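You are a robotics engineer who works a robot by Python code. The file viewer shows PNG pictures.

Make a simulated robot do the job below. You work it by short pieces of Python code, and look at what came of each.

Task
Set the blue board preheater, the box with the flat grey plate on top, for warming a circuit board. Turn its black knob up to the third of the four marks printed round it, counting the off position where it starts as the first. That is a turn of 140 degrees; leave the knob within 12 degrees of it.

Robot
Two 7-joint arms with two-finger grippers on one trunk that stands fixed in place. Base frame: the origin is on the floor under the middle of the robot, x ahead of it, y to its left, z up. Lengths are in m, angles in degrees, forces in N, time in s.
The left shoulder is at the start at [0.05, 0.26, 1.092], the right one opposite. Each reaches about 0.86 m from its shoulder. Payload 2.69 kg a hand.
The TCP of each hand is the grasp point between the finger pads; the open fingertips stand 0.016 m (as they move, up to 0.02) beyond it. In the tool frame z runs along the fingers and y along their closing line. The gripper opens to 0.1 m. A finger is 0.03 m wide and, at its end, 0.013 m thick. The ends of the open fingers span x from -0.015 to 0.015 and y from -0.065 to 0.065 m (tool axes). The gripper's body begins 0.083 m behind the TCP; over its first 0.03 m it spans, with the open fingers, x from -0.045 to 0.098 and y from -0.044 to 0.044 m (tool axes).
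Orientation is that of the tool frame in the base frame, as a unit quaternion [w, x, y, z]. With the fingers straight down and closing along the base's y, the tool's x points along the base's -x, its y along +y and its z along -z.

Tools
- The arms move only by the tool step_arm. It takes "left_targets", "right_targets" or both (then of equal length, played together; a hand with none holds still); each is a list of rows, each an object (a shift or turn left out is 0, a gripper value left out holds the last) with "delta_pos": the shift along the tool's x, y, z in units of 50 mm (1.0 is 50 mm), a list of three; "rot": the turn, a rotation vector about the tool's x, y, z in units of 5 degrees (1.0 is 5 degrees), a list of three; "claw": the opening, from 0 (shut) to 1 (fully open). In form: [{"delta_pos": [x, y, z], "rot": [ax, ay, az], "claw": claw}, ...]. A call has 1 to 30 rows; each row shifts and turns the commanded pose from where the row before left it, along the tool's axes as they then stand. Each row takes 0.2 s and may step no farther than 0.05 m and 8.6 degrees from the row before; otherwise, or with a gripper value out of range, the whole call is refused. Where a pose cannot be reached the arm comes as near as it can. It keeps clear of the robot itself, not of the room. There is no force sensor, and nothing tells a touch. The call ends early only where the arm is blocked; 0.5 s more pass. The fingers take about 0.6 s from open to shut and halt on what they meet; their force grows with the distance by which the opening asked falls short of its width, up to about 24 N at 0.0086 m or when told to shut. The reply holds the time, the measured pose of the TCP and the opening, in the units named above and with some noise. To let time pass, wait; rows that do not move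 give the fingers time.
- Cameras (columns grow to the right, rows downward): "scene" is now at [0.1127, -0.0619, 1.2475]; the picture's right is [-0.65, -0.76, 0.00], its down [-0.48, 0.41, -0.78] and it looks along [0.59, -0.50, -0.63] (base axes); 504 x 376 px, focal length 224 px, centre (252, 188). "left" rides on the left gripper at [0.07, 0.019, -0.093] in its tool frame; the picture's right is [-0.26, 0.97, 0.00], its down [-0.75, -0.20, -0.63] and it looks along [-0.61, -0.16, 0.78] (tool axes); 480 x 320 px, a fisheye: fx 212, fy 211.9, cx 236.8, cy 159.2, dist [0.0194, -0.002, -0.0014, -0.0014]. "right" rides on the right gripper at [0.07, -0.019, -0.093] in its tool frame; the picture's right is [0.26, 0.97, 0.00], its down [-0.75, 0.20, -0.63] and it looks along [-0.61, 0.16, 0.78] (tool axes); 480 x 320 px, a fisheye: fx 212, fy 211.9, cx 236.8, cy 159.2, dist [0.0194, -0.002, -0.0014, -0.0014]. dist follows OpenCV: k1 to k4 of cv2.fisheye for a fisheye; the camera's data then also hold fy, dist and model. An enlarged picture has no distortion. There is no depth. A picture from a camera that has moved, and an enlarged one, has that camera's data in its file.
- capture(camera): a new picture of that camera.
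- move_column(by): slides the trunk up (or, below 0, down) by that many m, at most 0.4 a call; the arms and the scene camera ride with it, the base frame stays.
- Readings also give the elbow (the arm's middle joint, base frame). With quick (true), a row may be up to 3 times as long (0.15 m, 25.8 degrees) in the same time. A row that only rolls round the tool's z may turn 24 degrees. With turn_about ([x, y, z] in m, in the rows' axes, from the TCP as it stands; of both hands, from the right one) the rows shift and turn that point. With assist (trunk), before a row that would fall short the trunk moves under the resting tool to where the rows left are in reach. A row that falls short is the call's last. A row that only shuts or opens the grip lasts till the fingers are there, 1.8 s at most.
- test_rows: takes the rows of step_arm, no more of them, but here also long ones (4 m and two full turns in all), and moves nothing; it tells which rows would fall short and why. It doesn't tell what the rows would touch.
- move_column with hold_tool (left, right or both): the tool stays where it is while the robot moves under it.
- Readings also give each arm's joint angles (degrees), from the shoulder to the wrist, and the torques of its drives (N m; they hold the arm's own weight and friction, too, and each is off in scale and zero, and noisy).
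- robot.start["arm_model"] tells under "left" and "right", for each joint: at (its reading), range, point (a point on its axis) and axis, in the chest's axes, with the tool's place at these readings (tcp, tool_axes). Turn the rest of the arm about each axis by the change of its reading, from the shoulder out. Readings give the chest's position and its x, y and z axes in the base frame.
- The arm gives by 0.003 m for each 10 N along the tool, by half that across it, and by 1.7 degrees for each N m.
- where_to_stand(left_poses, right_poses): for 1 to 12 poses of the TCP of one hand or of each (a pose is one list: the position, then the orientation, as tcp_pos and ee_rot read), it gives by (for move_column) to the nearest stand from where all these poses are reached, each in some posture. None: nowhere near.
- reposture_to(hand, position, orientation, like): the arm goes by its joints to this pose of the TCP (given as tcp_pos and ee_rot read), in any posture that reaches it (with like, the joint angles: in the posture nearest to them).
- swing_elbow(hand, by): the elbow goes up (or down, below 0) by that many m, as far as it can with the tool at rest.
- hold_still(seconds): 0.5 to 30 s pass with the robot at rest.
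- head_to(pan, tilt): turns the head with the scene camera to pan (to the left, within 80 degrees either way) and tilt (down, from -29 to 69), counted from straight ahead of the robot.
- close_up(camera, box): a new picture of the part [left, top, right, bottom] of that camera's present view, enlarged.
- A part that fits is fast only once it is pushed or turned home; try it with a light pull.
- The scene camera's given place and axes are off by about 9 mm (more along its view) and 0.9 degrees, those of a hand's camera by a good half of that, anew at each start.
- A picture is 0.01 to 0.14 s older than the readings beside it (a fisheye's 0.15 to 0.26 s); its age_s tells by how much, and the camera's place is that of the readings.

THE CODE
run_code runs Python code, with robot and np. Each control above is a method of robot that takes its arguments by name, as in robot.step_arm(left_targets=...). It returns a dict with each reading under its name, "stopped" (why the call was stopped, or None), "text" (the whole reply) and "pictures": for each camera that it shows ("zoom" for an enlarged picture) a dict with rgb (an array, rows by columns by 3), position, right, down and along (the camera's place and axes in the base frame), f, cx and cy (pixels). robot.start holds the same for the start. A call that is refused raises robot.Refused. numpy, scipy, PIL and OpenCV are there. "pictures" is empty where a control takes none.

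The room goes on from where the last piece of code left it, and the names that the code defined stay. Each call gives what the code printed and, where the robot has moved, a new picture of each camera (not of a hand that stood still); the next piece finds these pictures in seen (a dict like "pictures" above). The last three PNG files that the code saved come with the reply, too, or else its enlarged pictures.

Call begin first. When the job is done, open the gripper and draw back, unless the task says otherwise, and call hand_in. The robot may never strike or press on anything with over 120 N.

Request:
begin()

```text
The code runs in /workdir/runs/start0.
time: 0.0
left_tcp_pos: [0.5139, -0.029, 0.9535]
left_ee_rot: [-0.001, -0.001, 1.0, 0.0]
left_finger_gap: 0.1003
left_joint angles: [84.0, 1.1, -68.9, 72.0, 77.3, -107.8, 67.9]
left_joint torques: [18.26, -0.08, 8.66, 1.44, -0.04, -0.02, -0.05]
left_elbow: [0.3804, 0.2483, 1.0632]
right_tcp_pos: [0.3633, -0.3924, 0.9536]
right_ee_rot: [0.001, 0.001, 1.0, -0.001]
right_finger_gap: 0.1001
right_joint angles: [-13.2, 111.0, 15.4, 123.0, 107.9, -80.0, 36.8]
right_joint torques: [8.31, 9.53, 6.41, -2.2, 0.04, 0.0, -0.16]
right_elbow: [0.0976, -0.5704, 1.2072]
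trunk travel left (down, up): [-0.15, 0.173]
chest position: [0.0001, 0.0011, 1.0921]
chest axes: [[1.0, 0.0004, 0.0], [-0.0004, 1.0, 0.0], [0.0, 0.0, 1.0]]
head pan, tilt: [-40.5, 39.2]
at 0 s; pictures: scene, right, left
```

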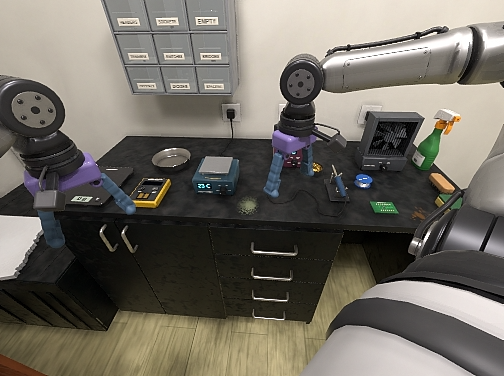

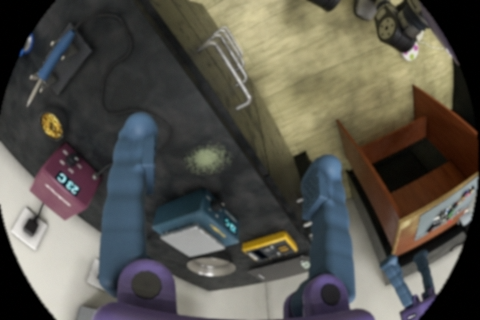

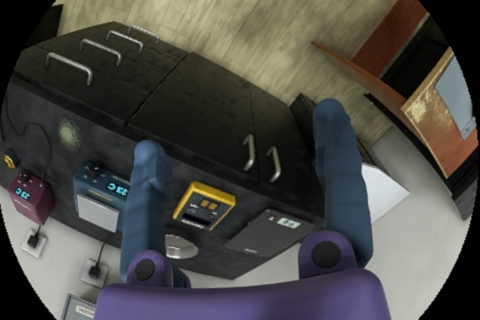

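```python
print(robot.start.keys())
for k,v in robot.start['pictures'].items():
    print(k,{a:b for a,b in v.items() if a!='rgb'})
print(robot.start['arm_model'])
r=robot.close_up(camera='scene',box=[180,145,255,205])
print(r['text'])
print({a:b for a,b in r['pictures']['zoom'].items() if a!='rgb'})
r2=robot.close_up(camera='right',box=[140,170,260,270])
r3=robot.close_up(camera='left',box=[50,145,160,245])
```

```text
dict_keys(['stopped', 'text', 'time', 'left_tcp_pos', 'left_ee_rot', 'left_finger_gap', 'left_joint angles', 'left_joint torques', 'left_elbow', 'right_tcp_pos', 'right_ee_rot', 'right_finger_gap', 'right_joint angles', 'right_joint torques', 'right_elbow', 'trunk travel left (down, up)', 'chest position', 'chest axes', 'head pan, tilt', 'pictures', 'arm_model'])
scene {'position': array([ 0.1127, -0.0619,  1.2475]), 'right': array([-0.6486, -0.7611,  0.    ]), 'down': array([-0.4806,  0.4096, -0.7754]), 'along': array([ 0.5902, -0.5029, -0.6315]), 'f': 223.8, 'cx': 252.0, 'cy': 188.0, 'age_s': 0.033}
right {'position': array([ 0.2907, -0.4112,  1.0448]), 'right': array([-2.560e-01,  9.667e-01, -6.000e-04]), 'down': array([0.7497, 0.199 , 0.6311]), 'along': array([ 0.6102,  0.1611, -0.7757]), 'f': 212.0, 'cx': 236.8, 'cy': 159.2, 'fy': 211.9, 'dist': array([ 0.0194, -0.002 , -0.0014, -0.0014]), 'model': 'fisheye', 'age_s': 0.223}
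left {'position': array([ 0.4429, -0.0106,  1.0472]), 'right': array([ 0.2562,  0.9666, -0.0014]), 'down': array([ 0.7508, -0.1981,  0.6301]), 'along': array([ 0.6087, -0.1625, -0.7765]), 'f': 212.0, 'cx': 236.8, 'cy': 159.2, 'fy': 211.9, 'dist': array([ 0.0194, -0.002 , -0.0014, -0.0014]), 'model': 'fisheye', 'age_s': 0.191}
{'left': {'at': [84.01, 1.08, -68.94, 71.99, 77.31, -107.82, 67.88], 'range': [[-66.0, 170.0], [-23.0, 147.0], [-147.0, 147.0], [2.0, 144.0], [-164.0, 164.0], [-115.0, 115.0], [-172.0, 172.0]], 'point': [[0.05, 0.1914, 0.0], [0.05, 0.26, 0.0], [0.1484, 0.2619, -0.0103], [0.3792, 0.2476, -0.0273], [0.4347, 0.1634, -0.0002], [0.513, -0.0284, 0.0664], [0.513, -0.0283, 0.0114]], 'axis': [[0.0, -1.0, 0.0], [0.1044, 0.0, 0.9945], [-0.9944, -0.0189, 0.1044], [-0.0907, -0.3593, -0.9288], [-0.3598, 0.8815, -0.3059], [-0.9258, -0.3779, 0.0], [0.0001, -0.0002, 1.0]], 'slides': [False, False, False, False, False, False, False], 'tcp': [0.5129, -0.0283, -0.1386], 'tool_axes': [[-1.0, -0.0016, 0.0001], [-0.0016, 1.0, 0.0002], [-0.0001, 0.0002, -1.0]]}, 'right': {'at': [-13.2, 111.03, 15.37, 122.98, 107.91, -79.98, 36.78], 'range': [[-66.0, 170.0], [-23.0, 147.0], [-147.0, 147.0], [2.0, 144.0], [-164.0, 164.0], [-115.0, 115.0], [-172.0, 172.0]], 'point': [[0.05, -0.1914, 0.0], [0.05, -0.26, 0.0], [0.0581, -0.3524, 0.0346], [0.097, -0.5661, 0.1157], [0.1901, -0.5205, 0.1041], [0.362, -0.3926, 0.0665], [0.3621, -0.3926, 0.0115]], 'axis': [[0.0, -1.0, 0.0], [-0.9736, 0.0, 0.2284], [0.082, -0.9334, 0.3494], [-0.0525, 0.3461, 0.9367], [0.7902, 0.5879, -0.1729], [0.5971, -0.8022, 0.0015], [0.0018, -0.0006, -1.0]], 'slides': [False, False, False, False, False, False, False], 'tcp': [0.3624, -0.3927, -0.1385], 'tool_axes': [[-1.0, 0.0021, -0.0018], [0.0021, 1.0, -0.0006],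 [0.0018, -0.0006, -1.0]]}}
6.27 times; it has an f, cx and cy of its own
{'position': array([ 0.1127, -0.0619,  1.2475]), 'right': array([-0.6486, -0.7611,  0.    ]), 'down': array([-0.4806,  0.4096, -0.7754]), 'along': array([ 0.5902, -0.5029, -0.6315]), 'f': 1402.2, 'cx': 468.2, 'cy': 269.5, 'age_s': 0.033}
at 0 s; pictures: 002_zoom.png, 003_zoom.png, 004_zoom.png
```

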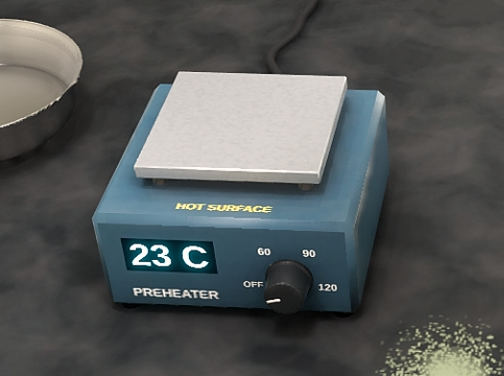

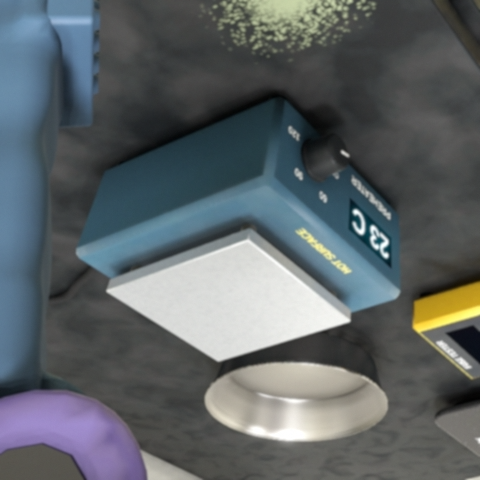

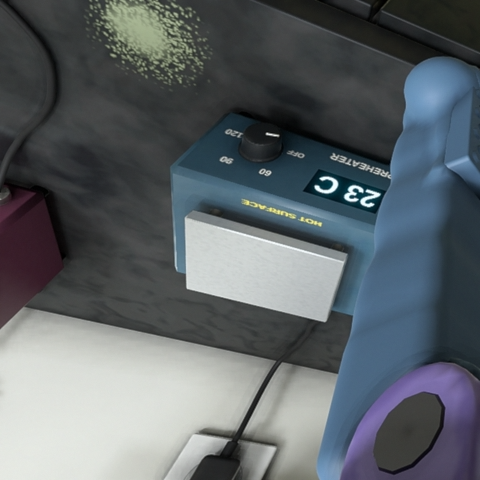

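```python
from scipy.spatial.transform import Rotation as R
from PIL import Image
import cv2
def ray(p,u,v):
    x=(u-p['cx'])/p['f']; y=(v-p['cy'])/p.get('fy',p['f'])
    if p.get('model')=='fisheye':
        K=np.array([[p['f'],0,p['cx']],[0,p['fy'],p['cy']],[0,0,1]])
        x,y=cv2.fisheye.undistortPoints(np.array([[[u,v]]],float),K,np.array(p['dist']))[0,0]
    d=x*p['right']+y*p['down']+p['along']
    return np.array(p['position']),d/np.linalg.norm(d)
def tri(obs):
    A=np.zeros((3,3));b=np.zeros(3);rs=[ray(*o) for o in obs]
    for o,d in rs:
        M=np.eye(3)-np.outer(d,d);A+=M;b+=M@o
    X=np.linalg.solve(A,b)
    return X,[round(float(np.linalg.norm(np.cross(X-o,d))),4) for o,d in rs]
def proj(p,X):
    d=np.array(X)-p['position']
    c=np.array([d@p['right'],d@p['down'],d@p['along']])
    if p.get('model')=='fisheye':
        K=np.array([[p['f'],0,p['cx']],[0,p['fy'],p['cy']],[0,0,1]])
        return cv2.fisheye.distortPoints(np.array([[c[:2]/c[2]]]),K,np.array(p['dist']))[0,0]
    return np.array([p['cx']+p['f']*c[0]/c[2],p['cy']+p['f']*c[1]/c[2]])
zs,zr,zl=[x['pictures']['zoom'] for x in (r,r2,r3)]
for z in (zs,zr,zl): print({a:b for a,b in z.items() if a!='rgb'})
pts={'plateFL':[(zs,135,167),(zr,351,314),(zl,348,253)],
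'plateFR':[(zs,320,173),(zr,249,237),(zl,186,217)],
'plateBR':[(zs,347,76),(zr,108,290),(zl,187,289)],
'plateBL':[(zs,178,71),(zr,219,360),(zl,327,321)],
'60':[(zs,264,252),(zr,323,197),(zl,265,173)],
'90':[(zs,309,254),(zr,299,174),(zl,226,160)],
'120':[(zs,327,288),(zr,293,133),(zl,233,133)],
'ptr':[(zs,274,301),(zr,345,153),(zl,272,134)],
}
for k,v in pts.items(): print(k,*tri(v))
```

```text
{'position': array([ 0.1127, -0.0619,  1.2475]), 'right': array([-0.6486, -0.7611,  0.    ]), 'down': array([-0.4806,  0.4096, -0.7754]), 'along': array([ 0.5902, -0.5029, -0.6315]), 'f': 1402.2, 'cx': 468.2, 'cy': 269.5, 'age_s': 0.033}
{'position': array([ 0.2907, -0.4112,  1.0448]), 'right': array([-2.560e-01,  9.667e-01, -6.000e-04]), 'down': array([0.7497, 0.199 , 0.6311]), 'along': array([ 0.6102,  0.1611, -0.7757]), 'f': 725.7, 'cx': 392.4, 'cy': -3.5, 'age_s': 0.223}
{'position': array([ 0.4429, -0.0106,  1.0472]), 'right': array([ 0.2562,  0.9666, -0.0014]), 'down': array([ 0.7508, -0.1981,  0.6301]), 'along': array([ 0.6087, -0.1625, -0.7765]), 'f': 527.7, 'cx': 679.5, 'cy': 107.6, 'age_s': 0.191}
plateFL [ 0.69527693 -0.32573794  0.82239492] [0.004, 0.0095, 0.0055]
plateFR [ 0.62635997 -0.39571517  0.82575928] [0.0059, 0.0087, 0.0027]
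plateBR [ 0.69460258 -0.46415573  0.82698624] [0.0065, 0.0097, 0.0033]
plateBL [ 0.76416443 -0.39452484  0.82602208] [0.0067, 0.0105, 0.0039]
60 [ 0.62831352 -0.35837718  0.79253752] [0.0073, 0.0094, 0.0022]
90 [ 0.61117963 -0.37514673  0.79254692] [0.007, 0.0094, 0.0024]
120 [ 0.60552686 -0.38150531  0.76964009] [0.0072, 0.0097, 0.0027]
ptr [ 0.6107452  -0.35065334  0.77363239] [0.0069, 0.0093, 0.0025]
at 0 s; pictures: none, as the robot has not moved
```

```python
a=robot.close_up(camera='scene',box=[130,130,330,280]); za=a['pictures']['zoom']
b=robot.close_up(camera='scene',box=[200,170,250,207]); zb=b['pictures']['zoom']
c=robot.close_up(camera='right',box=[100,60,320,280]); zc=c['pictures']['zoom']
def onz(p,u,v,z):
    o,d=ray(p,u,v); return o+d*(z-o[2])/d[2]
print(tri([(zs,358,313),(zr,281,97),(zl,230,112)]))
print(tri([(zs,352,228),(zr,269,183),(zl,171,167)]))
```

```text
(array([ 0.59764315, -0.39272957,  0.75109492]), [0.0079, 0.01, 0.0021])
(array([ 0.59635128, -0.39161303,  0.81031495]), [0.0074, 0.0107, 0.0034])
at 0 s; pictures: 005_zoom.png, 006_zoom.png, 007_zoom.png
```

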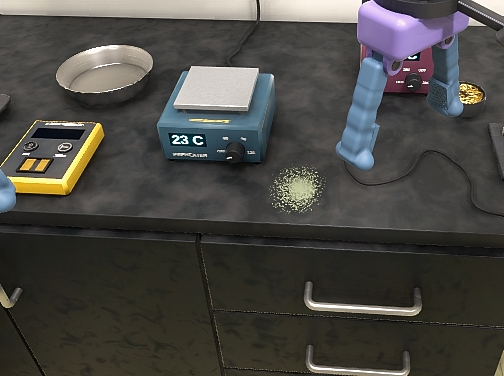

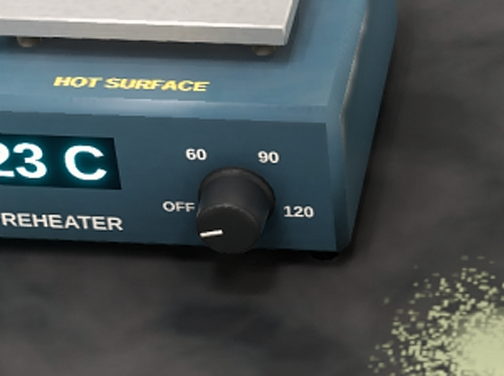

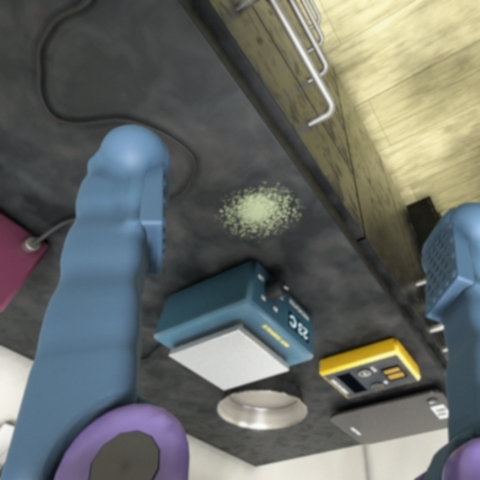

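```python
for uv in [(60,214),(250,220),(480,232)]: print(onz(za,*uv,0.745))
for uv in [(180,5),(345,235)]: print(onz(zc,*uv,0.745))
K0=np.array([0.615,-0.358,0.777])
nin=np.array([0.712,-0.702,0]); nin/=np.linalg.norm(nin)
up=np.array([0,0,1.])
def ori(pitch,turn=0,n=None,flip=False):
    n=nin if n is None else n
    p=np.radians(pitch)
    z=np.cos(p)*n-np.sin(p)*up; x=np.sin(p)*n+np.cos(p)*up
    if flip: x=-x
    y=np.cross(z,x)
    M=np.c_[x,y,z]
    return R.from_rotvec(n*np.radians(turn))*R.from_matrix(M)
def q(Rm):
    v=Rm.as_quat(); return [float(v[3]),*map(float,v[:3])]
def fromq(w): return R.from_quat([w[1],w[2],w[3],w[0]])
for pitch in (15,30,45):
  for turn in (-70,-35,0,35,70):
    try:
        w=robot.where_to_stand(right_poses=[list(map(float,K0))+q(ori(pitch,turn))])
        print(pitch,turn,w['text'])
    except Exception as e: print(pitch,turn,e)
```

```text
[ 0.6780337  -0.14319561  0.745     ]
[ 0.51784989 -0.31563174  0.745     ]
[ 0.32411961 -0.5129303   0.745     ]
[ 0.36198235 -0.4912052   0.745     ]
[ 0.55091562 -0.30010799  0.745     ]
15 -70 by: -0.1
15 -35 by: 0.0
15 0 by: 0.0
15 35 by: 0.0
15 70 by: 0.0
30 -70 by: -0.1
30 -35 by: -0.1
30 0 by: 0.0
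30 35 by: 0.0
30 70 by: 0.0
45 -70 by: -0.1
45 -35 by: -0.1
45 0 by: 0.0
45 35 by: 0.0
45 70 by: 0.0
at 0 s; pictures: scene
```

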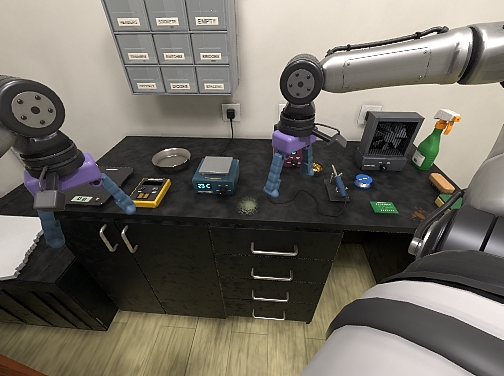

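```python
state=dict(robot.start)
def pose(h='right'): return np.array(state[h+'_tcp_pos']),fromq(state[h+'_ee_rot'])
def rows_between(p0,R0,p1,R1,step=0.03,ang=6.0,claw=None,n=None):
    rv=(R0.inv()*R1).as_rotvec()
    if n is None: n=int(max(1,np.ceil(np.linalg.norm(p1-p0)/step),np.ceil(np.degrees(np.linalg.norm(rv))/ang)))
    rows=[]
    for i in range(n):
        Ri=R0*R.from_rotvec(rv*i/n)
        row={'delta_pos':[float(x) for x in Ri.inv().apply((p1-p0)/n)/0.05],'rot':[float(x) for x in np.degrees(rv/n)/5]}
        if claw is not None: row['claw']=claw
        rows.append(row)
    return rows
def upd(r):
    for k,v in r.items():
        if k not in('pictures','text'): state[k]=v
    return r
def show(h='right'):
    print({k:state[k] for k in state if k.startswith(h) or k in('stopped','time','chest position')})
def go(p1,R1,h='right',**kw):
    p0,R0=pose(h); rows=rows_between(p0,R0,np.array(p1),R1,**kw)
    for i in range(0,len(rows),30):
        r=upd(robot.step_arm(**{h+'_targets':rows[i:i+30]}))
        if r['stopped']: print('STOPPED',r['stopped']); break
    p,Rm=pose(h); print('err',np.round(p-p1,4),round(np.degrees((Rm.inv()*R1).magnitude()),2))
    return r
p0,R0=pose()
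Rv=ori(30); Pv=K0-0.09*Rv.apply([0,0,1])+0.03*up
print(Pv,np.degrees((R0.inv()*Rv).as_rotvec()))
Rm=ori(70); Pm=np.array([0.48,-0.33,0.93])
rows=rows_between(p0,R0,Pm,Rm,ang=8)+rows_between(Pm,Rm,Pv,Rv,ang=8)
print(len(rows))
print(robot.test_rows(right_targets=rows)['text'])
```

```text
[ 0.5594981  -0.30327762  0.852     ] [  69.25078762   28.31568398 -120.33727378]
24
right hand would fall short: row 23, 24 (row 23: joint 1, 2 at its end (1 is at the shoulder); short by 0.007 m and 2.0 degrees; another posture of the arm reaches the last pose; with assist the robot looks for a place from which the rows are in reach)
at 0 s; pictures: scene
```

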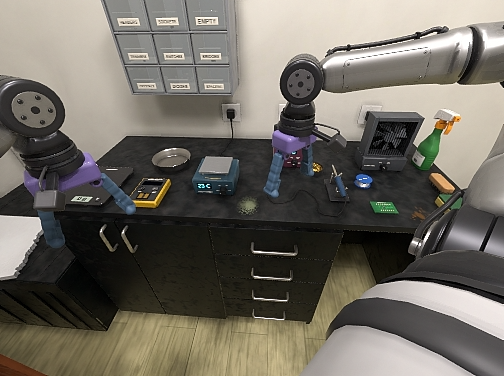

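```python
from scipy.optimize import least_squares
AM=robot.start['arm_model']
def fk(qd,h='right',chest=np.array([0,0.0011,1.0921])):
    m=AM[h]; Rr=np.eye(3); t=np.zeros(3); P=[]
    for i in range(7):
        a=np.array(m['axis'][i]);a=a/np.linalg.norm(a); p=np.array(m['point'][i])
        P.append(Rr@p+t+chest)
        Ri=R.from_rotvec(a*np.radians(qd[i]-m['at'][i])).as_matrix()
        t=Rr@(p-Ri@p)+t; Rr=Rr@Ri
    return Rr@np.array(m['tcp'])+t+chest, R.from_matrix(Rr@np.array(m['tool_axes']).T),P
rng=np.array(AM['right']['range'])
def ik(P,Rm,q0,dz=0,h='right',w=0.002):
    ch=np.array([0,0.0011,1.0921+dz]); mid=rng.mean(1); half=(rng[:,1]-rng[:,0])/2
    def f(x):
        p,Rr,_=fk(x,h,ch)
        return np.r_[(p-P)*10,(Rm.inv()*Rr).as_rotvec()*2,w*10*((x-mid)/half)**3]
    s=least_squares(f,np.clip(q0,rng[:,0]+.1,rng[:,1]-.1),bounds=(rng[:,0],rng[:,1]),x_scale=50)
    return s.x,np.linalg.norm(s.fun[:6]),fk(s.x,h,ch)[2]
rs=np.random.RandomState(0)
for dz in (0,-0.1):
  for turn in (-25,0,25):
    sols=[]
    for k in range(12):
        x,e,P=ik(K0,ori(30,turn),rs.uniform(rng[:,0],rng[:,1]),dz)
        if e<0.01 and not any(np.abs(x-s).max()<10 for s in sols):
            sols.append(x); print(dz,turn,np.round(x),'elbow',np.round(P[3],2),'wrist',np.round(P[5],2))
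```

```text
0 -25 [  86.   28. -124.   80. -144.   90.  103.] elbow [ 0.35 -0.4   1.06] wrist [ 0.52 -0.2   0.87]
0 -25 [ 25.  -1.  -8.  80. 125.  78.  37.] elbow [ 0.21 -0.25  0.8 ] wrist [ 0.52 -0.2   0.87]
0 -25 [  33.   18.  -34.   80.  -31.  -92. -128.] elbow [ 0.24 -0.35  0.83] wrist [ 0.52 -0.2   0.87]
0 0 [  29.   25.  -34.   90.  -22.  -83. -107.] elbow [ 0.21 -0.39  0.83] wrist [ 0.49 -0.23  0.88]
0 0 [ 20.   1.  -5.  90. 137.  69.  50.] elbow [ 0.18 -0.26  0.79] wrist [ 0.49 -0.23  0.88]
0 25 [ 15.   5.  -4.  96. 149.  58.  68.] elbow [ 0.15 -0.29  0.78] wrist [ 0.46 -0.26  0.87]
0 25 [  91.   39. -132.   96. -164.   72.  156.] elbow [ 0.32 -0.46  1.08] wrist [ 0.46 -0.26  0.87]
0 25 [ 23.  30. -32.  96. -19. -70. -84.] elbow [ 0.18 -0.42  0.83] wrist [ 0.46 -0.26  0.87]
-0.1 -25 [ 31.  -3.  -6.  90. 126.  85.  23.] elbow [ 0.24 -0.24  0.72] wrist [ 0.52 -0.2   0.87]
-0.1 -25 [  88.   36. -108.   90.   32. -100.  -90.] elbow [ 0.33 -0.44  0.98] wrist [ 0.52 -0.2   0.87]
-0.1 -25 [  99.   32. -124.   90. -137.   94.   98.] elbow [ 0.34 -0.42  1.02] wrist [ 0.52 -0.2   0.87]
-0.1 -25 [  37.   17.  -29.   90.  -32. -100. -141.] elbow [ 0.26 -0.34  0.75] wrist [ 0.52 -0.2   0.87]
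-0.1 0 [  35.   25.  -30.   99.  -17.  -94. -117.] elbow [ 0.24 -0.39  0.76] wrist [ 0.49 -0.23  0.88]
-0.1 0 [ 27.  -2.  -3.  99. 139.  80.  37.] elbow [ 0.22 -0.25  0.71] wrist [ 0.49 -0.23  0.88]
-0.1 0 [ 76.  45. -91.  99.  20. -93. -78.] elbow [ 0.29 -0.48  0.93] wrist [ 0.49 -0.23  0.88]
-0.1 25 [-66. 144.  34. 105.  30. -69. -22.] elbow [ 0.31 -0.44  1.09] wrist [ 0.46 -0.26  0.87]
-0.1 25 [ 54.  49. -64. 105.   5. -83. -68.] elbow [ 0.24 -0.5   0.86] wrist [ 0.46 -0.26  0.87]
-0.1 25 [ 22.   1.  -0. 105. 152.  70.  55.] elbow [ 0.19 -0.27  0.69] wrist [ 0.46 -0.26  0.87]
at 0 s; pictures: none, as the robot has not moved
```

```python
pl,Rl=pose('left')
go(pl+np.array([0.07,0.07,0.0]),Rl,h='left'); show('left')
Pm=np.array([0.50,-0.31,0.97]); Rm=ori(45)
x,e,P=ik(Pm,Rm,np.array([70,55,-85,110,15,-80,-80.]),0,w=0.0)
print(np.round(x),e,np.round(P[3],2),np.round(P[5],2))
qa=np.array(state['right_joint angles'])
for s in np.linspace(0,1,9):
    p,Rr,P=fk(qa+(x-qa)*s); print(np.round(p,2),'elbow',np.round(P[3],2),'wrist',np.round(P[5],2))
```

```text
err [-0.0021  0.0003 -0.0003] 0.11
{'stopped': None, 'time': 1.4, 'left_tcp_pos': [0.5818, 0.0413, 0.9532], 'left_ee_rot': [-0.001, -0.001, 1.0, -0.001], 'left_finger_gap': 0.1003, 'left_joint angles': [88.4, 7.3, -75.3, 62.1, 81.8, -102.0, 53.8], 'left_joint torques': [19.32, 0.54, 7.43, 1.62, -0.19, -0.18, -0.03], 'left_elbow': [0.379, 0.2849, 1.0929], 'chest position': [0.0008, 0.0002, 1.0965], "left joints allow a turn about the tool's z of": [220.0, -120.0]}
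[  97.   51.  -94.  122.   53. -107.  -71.] 7.139394470569403e-11 [ 0.27 -0.5   1.12] [ 0.4  -0.21  1.12]
[ 0.36 -0.39  0.95] elbow [ 0.1  -0.57  1.21] wrist [ 0.36 -0.39  1.15]
[ 0.36 -0.43  0.94] elbow [ 0.07 -0.58  1.17] wrist [ 0.35 -0.42  1.14]
[ 0.36 -0.44  0.91] elbow [ 0.06 -0.59  1.13] wrist [ 0.35 -0.44  1.12]
[ 0.37 -0.43  0.89] elbow [ 0.07 -0.59  1.09] wrist [ 0.35 -0.43  1.1 ]
[ 0.39 -0.41  0.88] elbow [ 0.1  -0.58  1.05] wrist [ 0.37 -0.4   1.09]
[ 0.41 -0.38  0.88] elbow [ 0.15 -0.57  1.04] wrist [ 0.38 -0.36  1.08]
[ 0.44 -0.35  0.9 ] elbow [ 0.19 -0.55  1.05] wrist [ 0.4  -0.31  1.09]
[ 0.47 -0.33  0.93] elbow [ 0.24 -0.53  1.07] wrist [ 0.4  -0.26  1.1 ]
[ 0.5  -0.31  0.97] elbow [ 0.27 -0.5   1.12] wrist [ 0.4  -0.21  1.12]
at 1 s; pictures: scene, left
```

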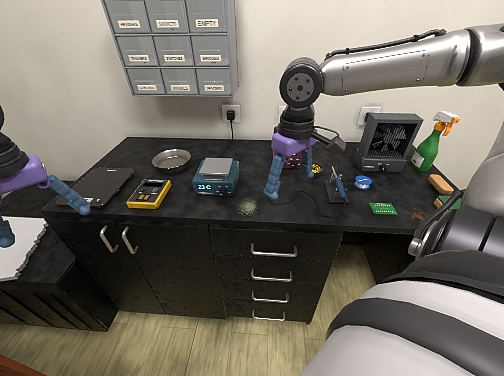

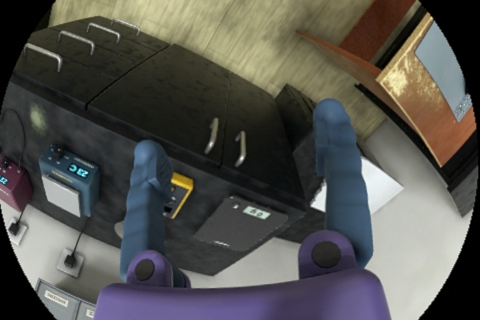

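```python
Pm=np.array([0.51,-0.31,0.94]); Rm=ori(45)
x,e,P=ik(Pm,Rm,np.array([70,55,-75,115,25,-90,-80.]),0,w=0.0)
print(np.round(x),e,np.round(P[3],2),np.round(P[5],2))
try:
    r=upd(robot.reposture_to(hand='right',position=[float(v) for v in Pm],orientation=q(Rm),like=[float(v) for v in x])); print(r['text'])
except robot.Refused as e: print('refused',e)
```

```text
[  92.   50.  -93.  120.   48. -105.  -71.] 2.9347501957236018e-15 [ 0.28 -0.5   1.1 ] [ 0.41 -0.21  1.09]
time: 5.5
left_tcp_pos: [0.5824, 0.042, 0.9527]
left_ee_rot: [-0.001, -0.001, 1.0, 0.0]
left_finger_gap: 0.1003
left_joint angles: [88.7, 7.2, -75.2, 62.0, 81.8, -102.2, 53.8]
left_joint torques: [19.23, 0.03, 7.39, 0.92, -0.06, -0.05, -0.03]
left_elbow: [0.3824, 0.2823, 1.0947]
right_tcp_pos: [0.5108, -0.3105, 0.94]
right_ee_rot: [0.145, 0.855, -0.35, 0.354]
right_finger_gap: 0.1001
right_joint angles: [89.4, 50.3, -91.1, 119.9, 46.7, -105.9, -71.6]
right_joint torques: [13.61, -0.92, 7.25, 0.0, -0.56, -0.28, -0.08]
right_elbow: [0.2762, -0.5017, 1.0935]
trunk travel left (down, up): [-0.155, 0.167]
chest position: [0.0003, 0.0009, 1.0947]
chest axes: [[1.0, 0.0, -0.0003], [0.0, 1.0, 0.0], [0.0003, 0.0, 1.0]]
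head pan, tilt: [-40.5, 39.2]
at 6 s; pictures: scene, right
```

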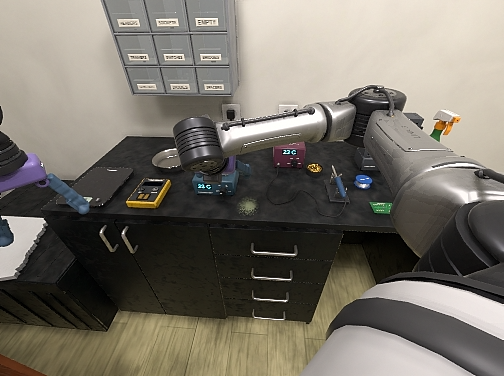

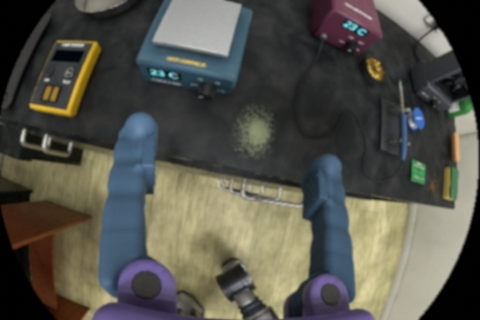

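```python
views=[]
def zoom_on(X,cam='right',half=40):
    p=robot.capture(camera=cam)['pictures'][cam]
    u,v=proj(p,X); H,W=p['rgb'].shape[:2]
    u=min(max(u,half),W-half); v=min(max(v,half),H-half)
    z=robot.close_up(camera=cam,box=[int(u-half),int(v-half),int(u+half),int(v+half)])['pictures']['zoom']
    return z
z=zoom_on(K0+0.02*up,half=50); views.append((z,pose()))
Image.fromarray(z['rgb']).save('v0.png')
P1=np.array([0.52,-0.265,0.85]); R1=ori(15)
p0,R0=pose()
print(robot.test_rows(right_targets=rows_between(p0,R0,P1,R1))['text'])
```

```text
every row is in reach
at 6 s; pictures: scene, v0.png
```

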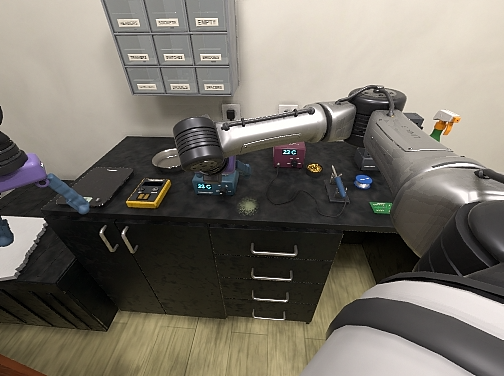

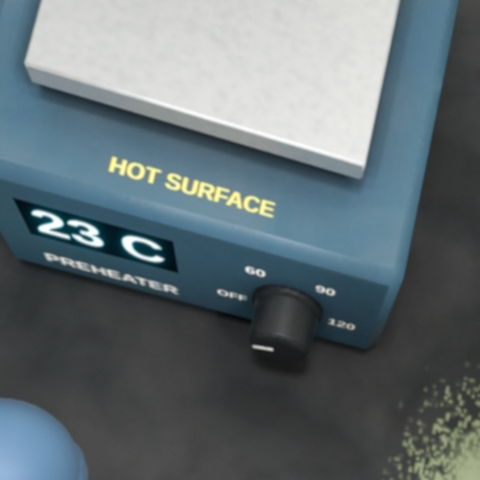

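```python
go(P1,R1); show(); print(state['right_elbow'])
robot.hold_still(seconds=0.5)
z=zoom_on(K0+0.02*up,half=55); views.append((z,pose()))
Image.fromarray(z['rgb']).save('v1.png')
```

```text
err [-0.0012  0.0012 -0.0008] 0.47
{'stopped': None, 'time': 7.2, 'right_tcp_pos': [0.5188, -0.2638, 0.8492], 'right_ee_rot': [0.233, 0.732, -0.3, 0.566], 'right_finger_gap': 0.1001, 'right_joint angles': [86.7, 26.5, -123.9, 109.2, 22.2, -115.2, -43.4], 'right_joint torques': [15.34, -0.19, 5.95, 1.07, -0.52, -0.63, -0.17], 'right_elbow': [0.3523, -0.3923, 1.0737], 'chest position': [-0.0004, -0.0004, 1.1032], "right joints allow a turn about the tool's z of": [210.0, -150.0]}
[0.3523, -0.3923, 1.0737]
at 8 s; pictures: scene, right, v1.png
```

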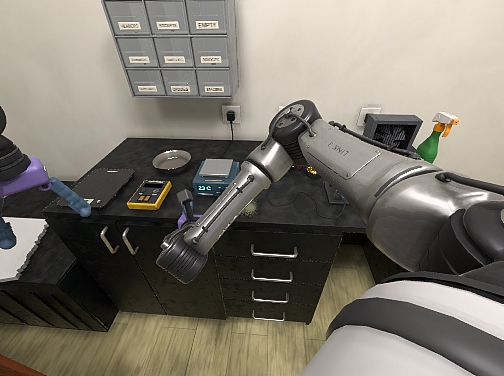

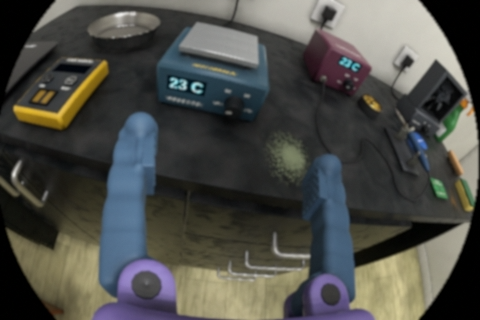

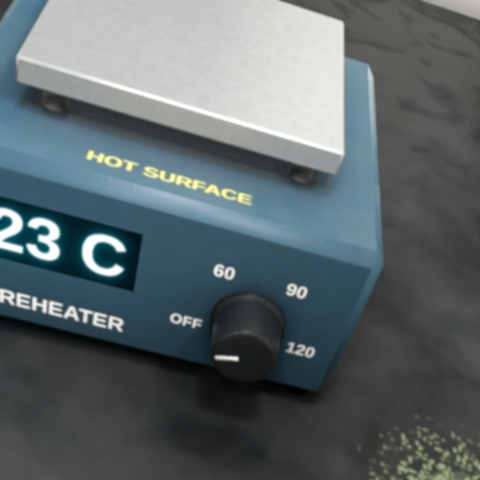

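```python
r=upd(robot.swing_elbow(hand='right',by=-0.12)); show()
side=np.cross(nin,up)  # to the right as seen from the front
print(side)
P2=K0-0.085*nin+0.06*up+0.06*side; R2=ori(25)
go(P2,R2); show(); robot.hold_still(seconds=0.5)
z=zoom_on(K0+0.02*up,half=60); views.append((z,pose())); Image.fromarray(z['rgb']).save('v2.png')
P3=K0-0.06*nin+0.035*up; R3=ori(30)
go(P3,R3); show(); robot.hold_still(seconds=0.5)
z=zoom_on(K0+0.01*up,half=70); views.append((z,pose())); Image.fromarray(z['rgb']).save('v3.png')
```

```text
{'stopped': None, 'time': 8.1, 'right_tcp_pos': [0.5191, -0.2636, 0.8494], 'right_ee_rot': [0.233, 0.733, -0.301, 0.563], 'right_finger_gap': 0.1001, 'right_joint angles': [86.8, 26.7, -123.6, 109.4, 22.3, -115.1, -43.7], 'right_joint torques': [15.65, -0.22, 5.68, 0.45, -0.6, -0.74, -0.18], 'right_elbow': [0.351, -0.3922, 1.0743], 'chest position': [-0.0, -0.0001, 1.1028], "right joints allow a turn about the tool's z of": [210.0, -150.0], 'right hand out of reach, approached as far as the arm can': 'row 1'}
[-0.70208847 -0.71208973  0.        ]
err [-0.0001  0.     -0.0009] 0.36
{'stopped': None, 'time': 9.2, 'right_tcp_pos': [0.5122, -0.341, 0.8361], 'right_ee_rot': [0.201, 0.78, -0.321, 0.498], 'right_finger_gap': 0.1001, 'right_joint angles': [90.3, 42.7, -124.8, 115.9, 22.0, -101.4, -47.5], 'right_joint torques': [14.31, -1.19, 5.93, 0.78, -0.56, -0.72, -0.12], 'right_elbow': [0.3044, -0.4725, 1.0912], 'chest position': [0.0001, 0.0001, 1.1028], "right joints allow a turn about the tool's z of": [310.0, -140.0], 'right hand out of reach, approached as far as the arm can': 'row 1'}
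err [0.0006 0.0002 0.0013] 0.45
{'stopped': None, 'time': 10.7, 'right_tcp_pos': [0.5729, -0.3157, 0.8133], 'right_ee_rot': [0.193, 0.801, -0.33, 0.461], 'right_finger_gap': 0.1001, 'right_joint angles': [87.5, 35.6, -119.9, 101.0, 28.4, -92.5, -52.9], 'right_joint torques': [16.99, -0.4, 6.22, 0.24, -0.76, -0.41, -0.11], 'right_elbow': [0.3272, -0.4377, 1.0806], 'chest position': [-0.0001, -0.0001, 1.1028], "right joints allow a turn about the tool's z of": [300.0, -130.0], 'right hand out of reach, approached as far as the arm can': 'row 1'}
at 11 s; pictures: scene, right, v2.png, v3.png
```

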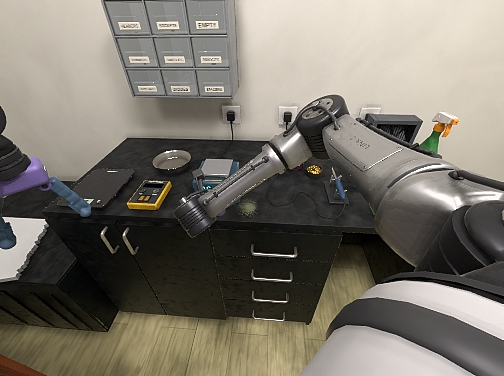

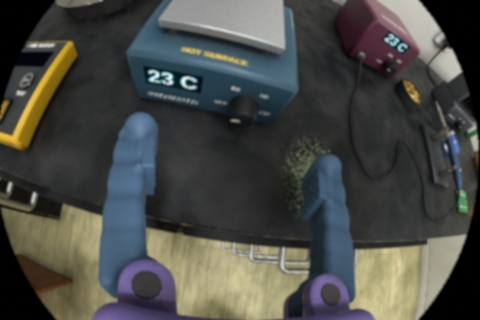

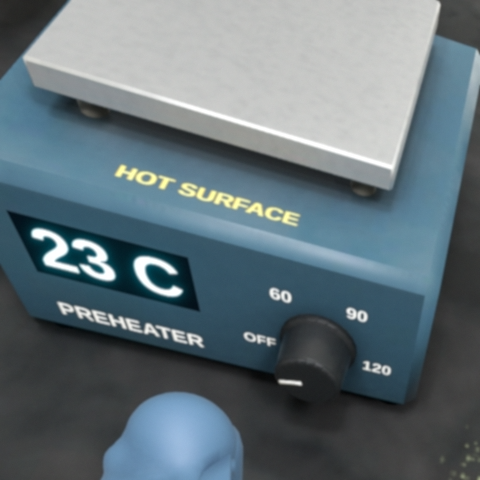

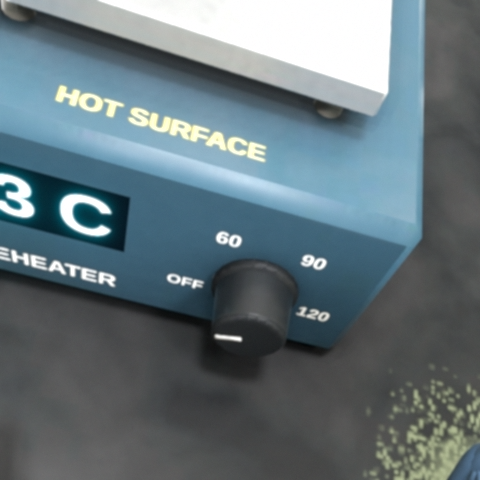

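```python
V=[v[0] for v in views]
obs={
'60':[(255.5,272),(224.5,272.5),(280.5,296),(229,239.5)],
'90':[(325.5,291),(296.5,291),(357,315.5),(314,262.5)],
'120':[(341.5,325),(300.5,350),(377,368),(313,314.5)],
'OFF':[(232,295),(186,320.5),(260,338.5),(185,281)],
'ptr_out':[(252,347.5),(214.5,358),(278,382),(215,337.5)],
'ptr_in':[(273.5,349),(238.5,359),(302,383.5),(242,340)],
'dispTR':[(173,243),(141,234),(191,257),(129.5,197)],
'dispBR':[(178,272),(134,291),(200,311),(124,251)],
'plFRt':[(365,165),(343,156),(393,169),(387,93)],
'plFL':[(25,65),(16,58),(23,57),None],
}
for k,o in obs.items():
    print(k,*tri([(V[i],*uv) for i,uv in enumerate(o) if uv]))
for z,(p,Rr) in views:
    print(np.round(Rr.inv().apply(z['position']-p),4),z['f'])
def corr(z,th):
    M=np.c_[z['right'],z['down'],z['along']]
    M2=M@R.from_rotvec(th[3:6]).as_matrix()
    d=dict(z); d['position']=z['position']+M@th[:3]; d['right'],d['down'],d['along']=M2.T
    return d
names=list(obs)
X0=np.array([tri([(V[i],*uv) for i,uv in enumerate(obs[k]) if uv])[0] for k in names])
def res(x):
    th=x[:6]; X=x[6:].reshape(-1,3); out=[]
    Vc=[corr(z,th) for z in V]
    for j,k in enumerate(names):
        for i,uv in enumerate(obs[k]):
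            if uv: out+=list((proj(Vc[i],X[j])-uv)/2.0)
    return np.r_[out,th[:3]/0.003,th[3:]/np.radians(0.35)]
s=least_squares(res,np.r_[np.zeros(6),X0.ravel()],x_scale=0.01)
th=s.x[:6]; XX=dict(zip(names,s.x[6:].reshape(-1,3)))
print(th[:3],np.degrees(th[3:]),np.sqrt(np.mean(s.fun[:-6]**2))*2)
for k,v in XX.items(): print(k,np.round(v,4),np.round([(v-K0)@nin,(v-K0)@side,v[2]],4))
```

```text
60 [ 0.62111986 -0.35792057  0.79100603] [0.0014, 0.0011, 0.0005, 0.0014]
90 [ 0.60447682 -0.37478189  0.7909989 ] [0.0017, 0.0014, 0.0005, 0.0013]
120 [ 0.59862165 -0.38038371  0.76884717] [0.0019, 0.0014, 0.0005, 0.0013]
OFF [ 0.62687179 -0.35200632  0.76921717] [0.0014, 0.0011, 0.0006, 0.0013]
ptr_out [ 0.60608079 -0.34684035  0.77249622] [0.0016, 0.0012, 0.0005, 0.0014]
ptr_in [ 0.60140007 -0.35276153  0.77357835] [0.0015, 0.0012, 0.0005, 0.0011]
dispTR [ 0.63996316 -0.33914598  0.79642011] [0.0017, 0.0015, 0.0014, 0.0014]
dispBR [ 0.63992374 -0.33894296  0.77555719] [0.0011, 0.0008, 0.0006, 0.0013]
plFRt [ 0.62044362 -0.39601937  0.82356506] [0.0016, 0.0014, 0.0002, 0.0012]
plFL [ 0.68916479 -0.32551244  0.82384527] [0.0006, 0.0007, 0.0009]
[ 0.0686 -0.0177 -0.0929] 801.6
[ 0.0704 -0.0197 -0.0909] 785.1
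[ 0.07   -0.0198 -0.0925] 605.1
[ 0.0705 -0.0185 -0.0923] 612.0
[ 1.43393503e-06  1.76762288e-03 -4.09367795e-03] [0.75830396 0.02734606 0.48063296] 1.46512032859262
60 [ 0.6231 -0.3592  0.7932] [ 0.0065 -0.0048  0.7932]
90 [ 0.6059 -0.3761  0.7932] [0.0063 0.0193 0.7932]
120 [ 0.6002 -0.3819  0.7706] [0.0063 0.0274 0.7706]
OFF [ 0.6292 -0.3533  0.771 ] [ 0.0068 -0.0134  0.771 ]
ptr_out [ 0.6079 -0.3478  0.7742] [-0.0122 -0.0023  0.7742]
ptr_in [ 0.6031 -0.3537  0.7754] [-0.0115  0.0053  0.7754]
dispTR [ 0.6425 -0.3402  0.7985] [ 0.0071 -0.032   0.7985]
dispBR [ 0.6426 -0.34    0.7775] [ 0.007  -0.0321  0.7775]
plFRt [ 0.6215 -0.3976  0.8269] [0.0324 0.0236 0.8269]
plFL [ 0.6919 -0.3262  0.8279] [ 0.0324 -0.0766  0.8279]
at 11 s; pictures: none, as the robot has not moved
```

```python
Vc=[corr(z,th) for z in V]
def warp(z,pts):
    d=pts-z['position']; a=d@z['along']
    u=z['cx']+z['f']*(d@z['right'])/a; v=z['cy']+z['f']*(d@z['down'])/a
    g=cv2.cvtColor(z['rgb'],cv2.COLOR_RGB2GRAY).astype(np.float32)
    im=cv2.remap(g,u.astype(np.float32),v.astype(np.float32),cv2.INTER_LINEAR)
    return im,(u>2)&(u<477)&(v>2)&(v<430+45)
aa,bb=np.meshgrid(np.arange(-0.06,0.0,0.0004),np.arange(0.04,0.11,0.0004),indexing='ij')
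for VV in (V,Vc):
  for i,j in ((0,1),(0,3),(1,3)):
    best=[]
    for h in np.arange(0.73,0.76,0.0005):
        pts=K0+aa[...,None]*nin+bb[...,None]*side; pts[...,2]=h
        A,ma=warp(VV[i],pts);B,mb=warp(VV[j],pts);m=ma&mb
        A=cv2.GaussianBlur(A,(0,0),2)-cv2.GaussianBlur(A,(0,0),6);B=cv2.GaussianBlur(B,(0,0),2)-cv2.GaussianBlur(B,(0,0),6)
        m=cv2.erode(m.astype(np.uint8),np.ones((15,15)))>0
        if m.sum()>200: best.append((np.corrcoef(A[m],B[m])[0,1],h))
    print(i,j,np.round(max(best),4))
r=upd(robot.step_arm(right_targets=[{'claw':0.36},{},{}])); print(r['right_finger_gap'])
z=zoom_on(pose()[0]+0.015*nin-0.01*up,cam='left',half=36); zl2=z; Image.fromarray(z['rgb']).save('l.png')
z=robot.close_up(camera='right',box=[150,70,330,250])['pictures']['zoom']; zf=z; Image.fromarray(z['rgb']).save('f.png')
```

```text
0 1 [0.3756 0.7305]
0 3 [0.1423 0.73  ]
1 3 [0.2871 0.7435]
0 1 [0.3167 0.732 ]
0 3 [0.9154 0.745 ]
1 3 [0.3443 0.7485]
0.036
at 13 s; pictures: scene, right, l.png, f.png
```

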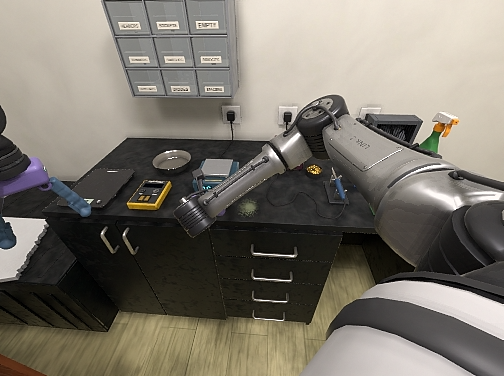

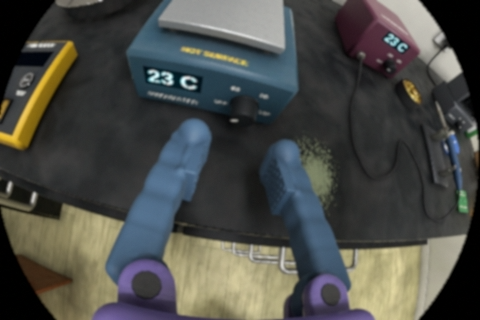

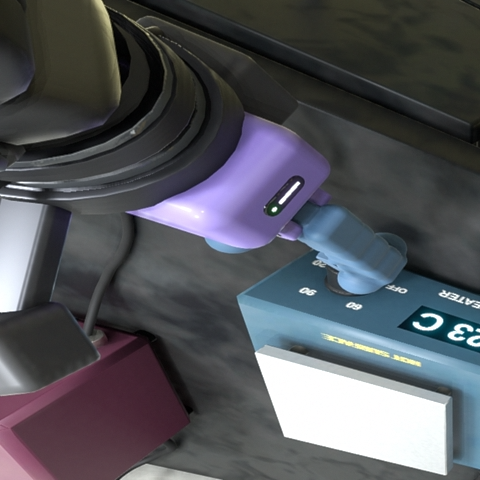

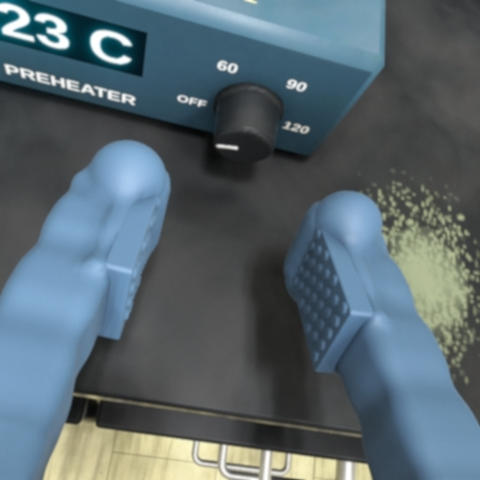

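```python
p,Rr=pose()
def in_tool(z,u,v,axis,val):
    o,d=ray(z,u,v); o=Rr.inv().apply(o-p); d=Rr.inv().apply(d)
    return np.round(o+d*(val-o[axis])/d[axis],4)
print('tool y . side',Rr.apply([0,1,0])@side)
for zz in (zf,corr(zf,th)):
    print('---')
    for n,uv in dict(Rtoptip=(320,228),Rtopback=(352,313),Rbotback=(315,370),Rbottip=(289,282)).items(): print(n,in_tool(zz,*uv,1,0.018),in_tool(zz,*uv,0,0.0125 if 'top' in n else -0.0125))
    for n,uv in dict(Ltoptip=(161,196),Ltopback=(131,270),Lbotback=(118,338)).items(): print(n,in_tool(zz,*uv,0,0.0125 if 'top' in n else -0.0125))
    for n,uv in dict(Lball=(128,178),Rball=(349,222)).items(): print(n,in_tool(zz,*uv,0,0.008))
    for uv in [(90,395),(350,432)]:
        e=onz(zz,*uv,0.745); print('edge',(e-K0)@nin)
a=robot.close_up(camera='right',box=[245,130,335,220])['pictures']['zoom']; Image.fromarray(a['rgb']).save('fr.png'); zfr=a
a=robot.close_up(camera='scene',box=[20,160,100,250])['pictures']['zoom']; Image.fromarray(a['rgb']).save('fl.png')
```

```text
tool y . side 0.9999934383704105
---
Rtoptip [ 0.0098  0.018  -0.0047] [ 0.0125  0.0163 -0.0086]
Rtopback [ 0.0136  0.018  -0.0335] [ 0.0125  0.0187 -0.0323]
Rbotback [-0.0039  0.018  -0.0329] [-0.0125  0.0223 -0.026 ]
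Rbottip [-0.0104  0.018  -0.0018] [-0.0125  0.019   0.0006]
Ltoptip [ 0.0125 -0.0178 -0.0095]
Ltopback [ 0.0125 -0.0204 -0.032 ]
Lbotback [-0.0125 -0.0205 -0.0262]
Lball [ 0.008  -0.0255  0.0011]
Rball [0.008  0.0273 0.0029]
edge -0.09753436208646053
edge -0.09741205668852926
---
Rtoptip [ 0.0111  0.018  -0.0069] [ 0.0125  0.0171 -0.009 ]
Rtopback [ 0.0146  0.018  -0.0361] [ 0.0125  0.0194 -0.034 ]
Rbotback [-0.0034  0.018  -0.0352] [-0.0125  0.0226 -0.0277]
Rbottip [-0.0095  0.018  -0.0035] [-0.0125  0.0194 -0.    ]
Ltoptip [ 0.0125 -0.0183 -0.0095]
Ltopback [ 0.0125 -0.021  -0.0333]
Lbotback [-0.0125 -0.0212 -0.0276]
Lball [ 0.008  -0.0263  0.0016]
Rball [0.008  0.0285 0.0029]
edge -0.09796126179179965
edge -0.09830183256837109
at 13 s; pictures: fr.png, fl.png
```

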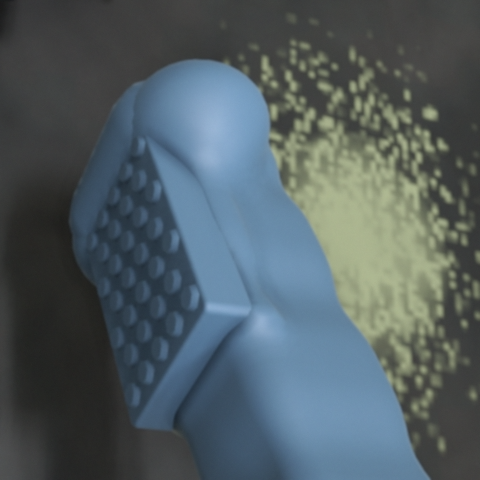

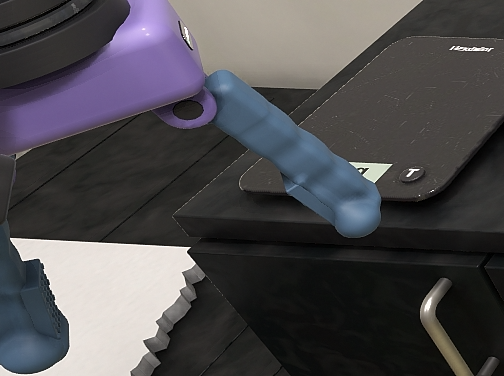

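```python
pl,Rl=pose('left')
Rl2=R.from_rotvec([0,0,np.radians(12)])*R.from_rotvec([0,np.radians(28),0])*Rl
print(Rl2.apply([0,0,1]))
go(pl+np.array([-0.12,0,0.05]),Rl2,h='left',claw=0.22)
upd(robot.head_to(pan=15,tilt=35)); upd(robot.hold_still(seconds=0.5)); show('left')
pl,Rl=pose('left')
zs2=zoom_on(pl+Rl.apply([0,0,-0.02]),cam='scene',half=36); Image.fromarray(zs2['rgb']).save('fl.png')
for pt in ([0,0,0],[0,0,0.02],[0,0.011,0],[0,-0.011,0],[0,0,-0.03]): print(pt,proj(zs2,pl+Rl.apply(pt)))
print(Rl.inv().apply(pl-zs2['position']))
```

```text
[-0.46093845 -0.09797754 -0.88200689]
err [0.0014 0.0004 0.0003] 0.31
{'stopped': None, 'time': 16.3, 'left_tcp_pos': [0.4637, 0.0427, 1.0029], 'left_ee_rot': [-0.241, -0.101, 0.965, -0.022], 'left_finger_gap': 0.0219, 'left_joint angles': [97.5, 13.5, -85.2, 70.6, 122.0, -107.3, 76.0], 'left_joint torques': [18.25, 0.61, 8.24, -0.15, 0.38, -0.19, 0.0], 'left_elbow': [0.375, 0.3227, 1.1364], 'chest position': [0.0, -0.0001, 1.0901], "left joints allow a turn about the tool's z of": [250.0, -120.0]}
[0, 0, 0] [249.73223083 246.89629458]
[0, 0, 0.02] [246.80163515 303.21811683]
[0, 0.011, 0] [217.99629119 245.68833064]
[0, -0.011, 0] [281.53860391 248.10693943]
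[0, 0, -0.03] [254.19409786 161.14564527]
[-0.40401548 -0.05223912  0.06745972]
at 16 s; pictures: scene, left, fl.png
```

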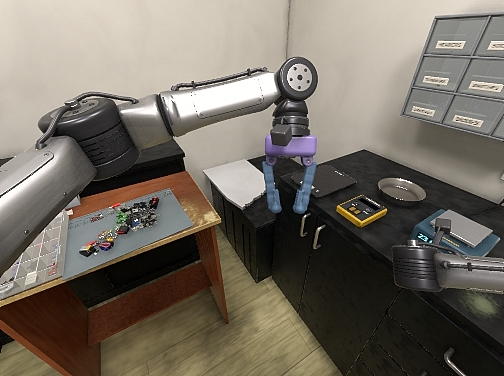

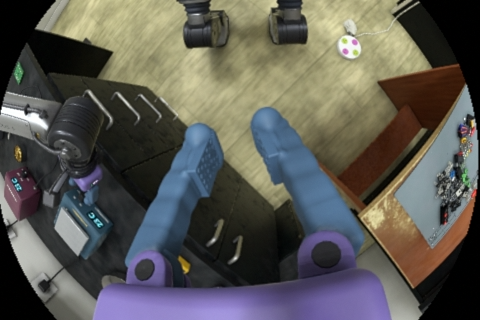

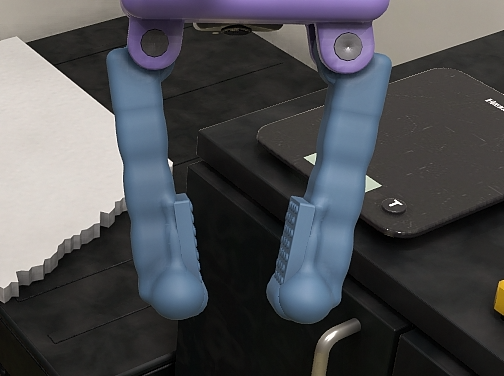

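```python
pl,Rl=pose('left')
go(np.array([0.60,0.02,0.96]),fromq([0,0,1,0]),h='left',claw=1.0)
upd(robot.head_to(pan=-35,tilt=42))
zA=robot.close_up(camera='right',box=[165,105,225,165])['pictures']['zoom']
zB=robot.close_up(camera='right',box=[255,128,315,188])['pictures']['zoom']
def blue_edge(z):
    im=z['rgb'].astype(np.float32); s=cv2.GaussianBlur(im[...,2],(0,0),1.5)
    m=(s>115).astype(np.uint8)
    n,lab=cv2.connectedComponents(m); m=(lab==lab[300,240]).astype(np.uint8)
    c=max(cv2.findContours(m,cv2.RETR_EXTERNAL,cv2.CHAIN_APPROX_NONE)[0],key=len)[:,0]
    return c
out=[]
for z in (zA,zB):
    c=blue_edge(z); im=z['rgb'].copy(); im[c[:,1],c[:,0]]=(255,0,0); out.append(im)
Image.fromarray(np.hstack(out)).save('tips.png')
upd(robot.hold_still(seconds=0.5)); show()
```

```text
err [-0.0004 -0.0016  0.0004] 0.47
{'stopped': None, 'time': 20.1, 'right_tcp_pos': [0.5727, -0.3159, 0.8134], 'right_ee_rot': [0.192, 0.802, -0.329, 0.461], 'right_finger_gap': 0.036, 'right_joint angles': [89.0, 36.2, -119.9, 102.3, 29.2, -92.9, -53.4], 'right_joint torques': [16.39, -0.97, 6.37, -0.15, -0.68, -0.58, -0.18], 'right_elbow': [0.3253, -0.4404, 1.0783], 'chest position': [0.0001, -0.0005, 1.0907], "right joints allow a turn about the tool's z of": [300.0, -130.0], 'right hand out of reach, approached as far as the arm can': 'row 1'}
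at 20 s; pictures: scene, left, tips.png
```

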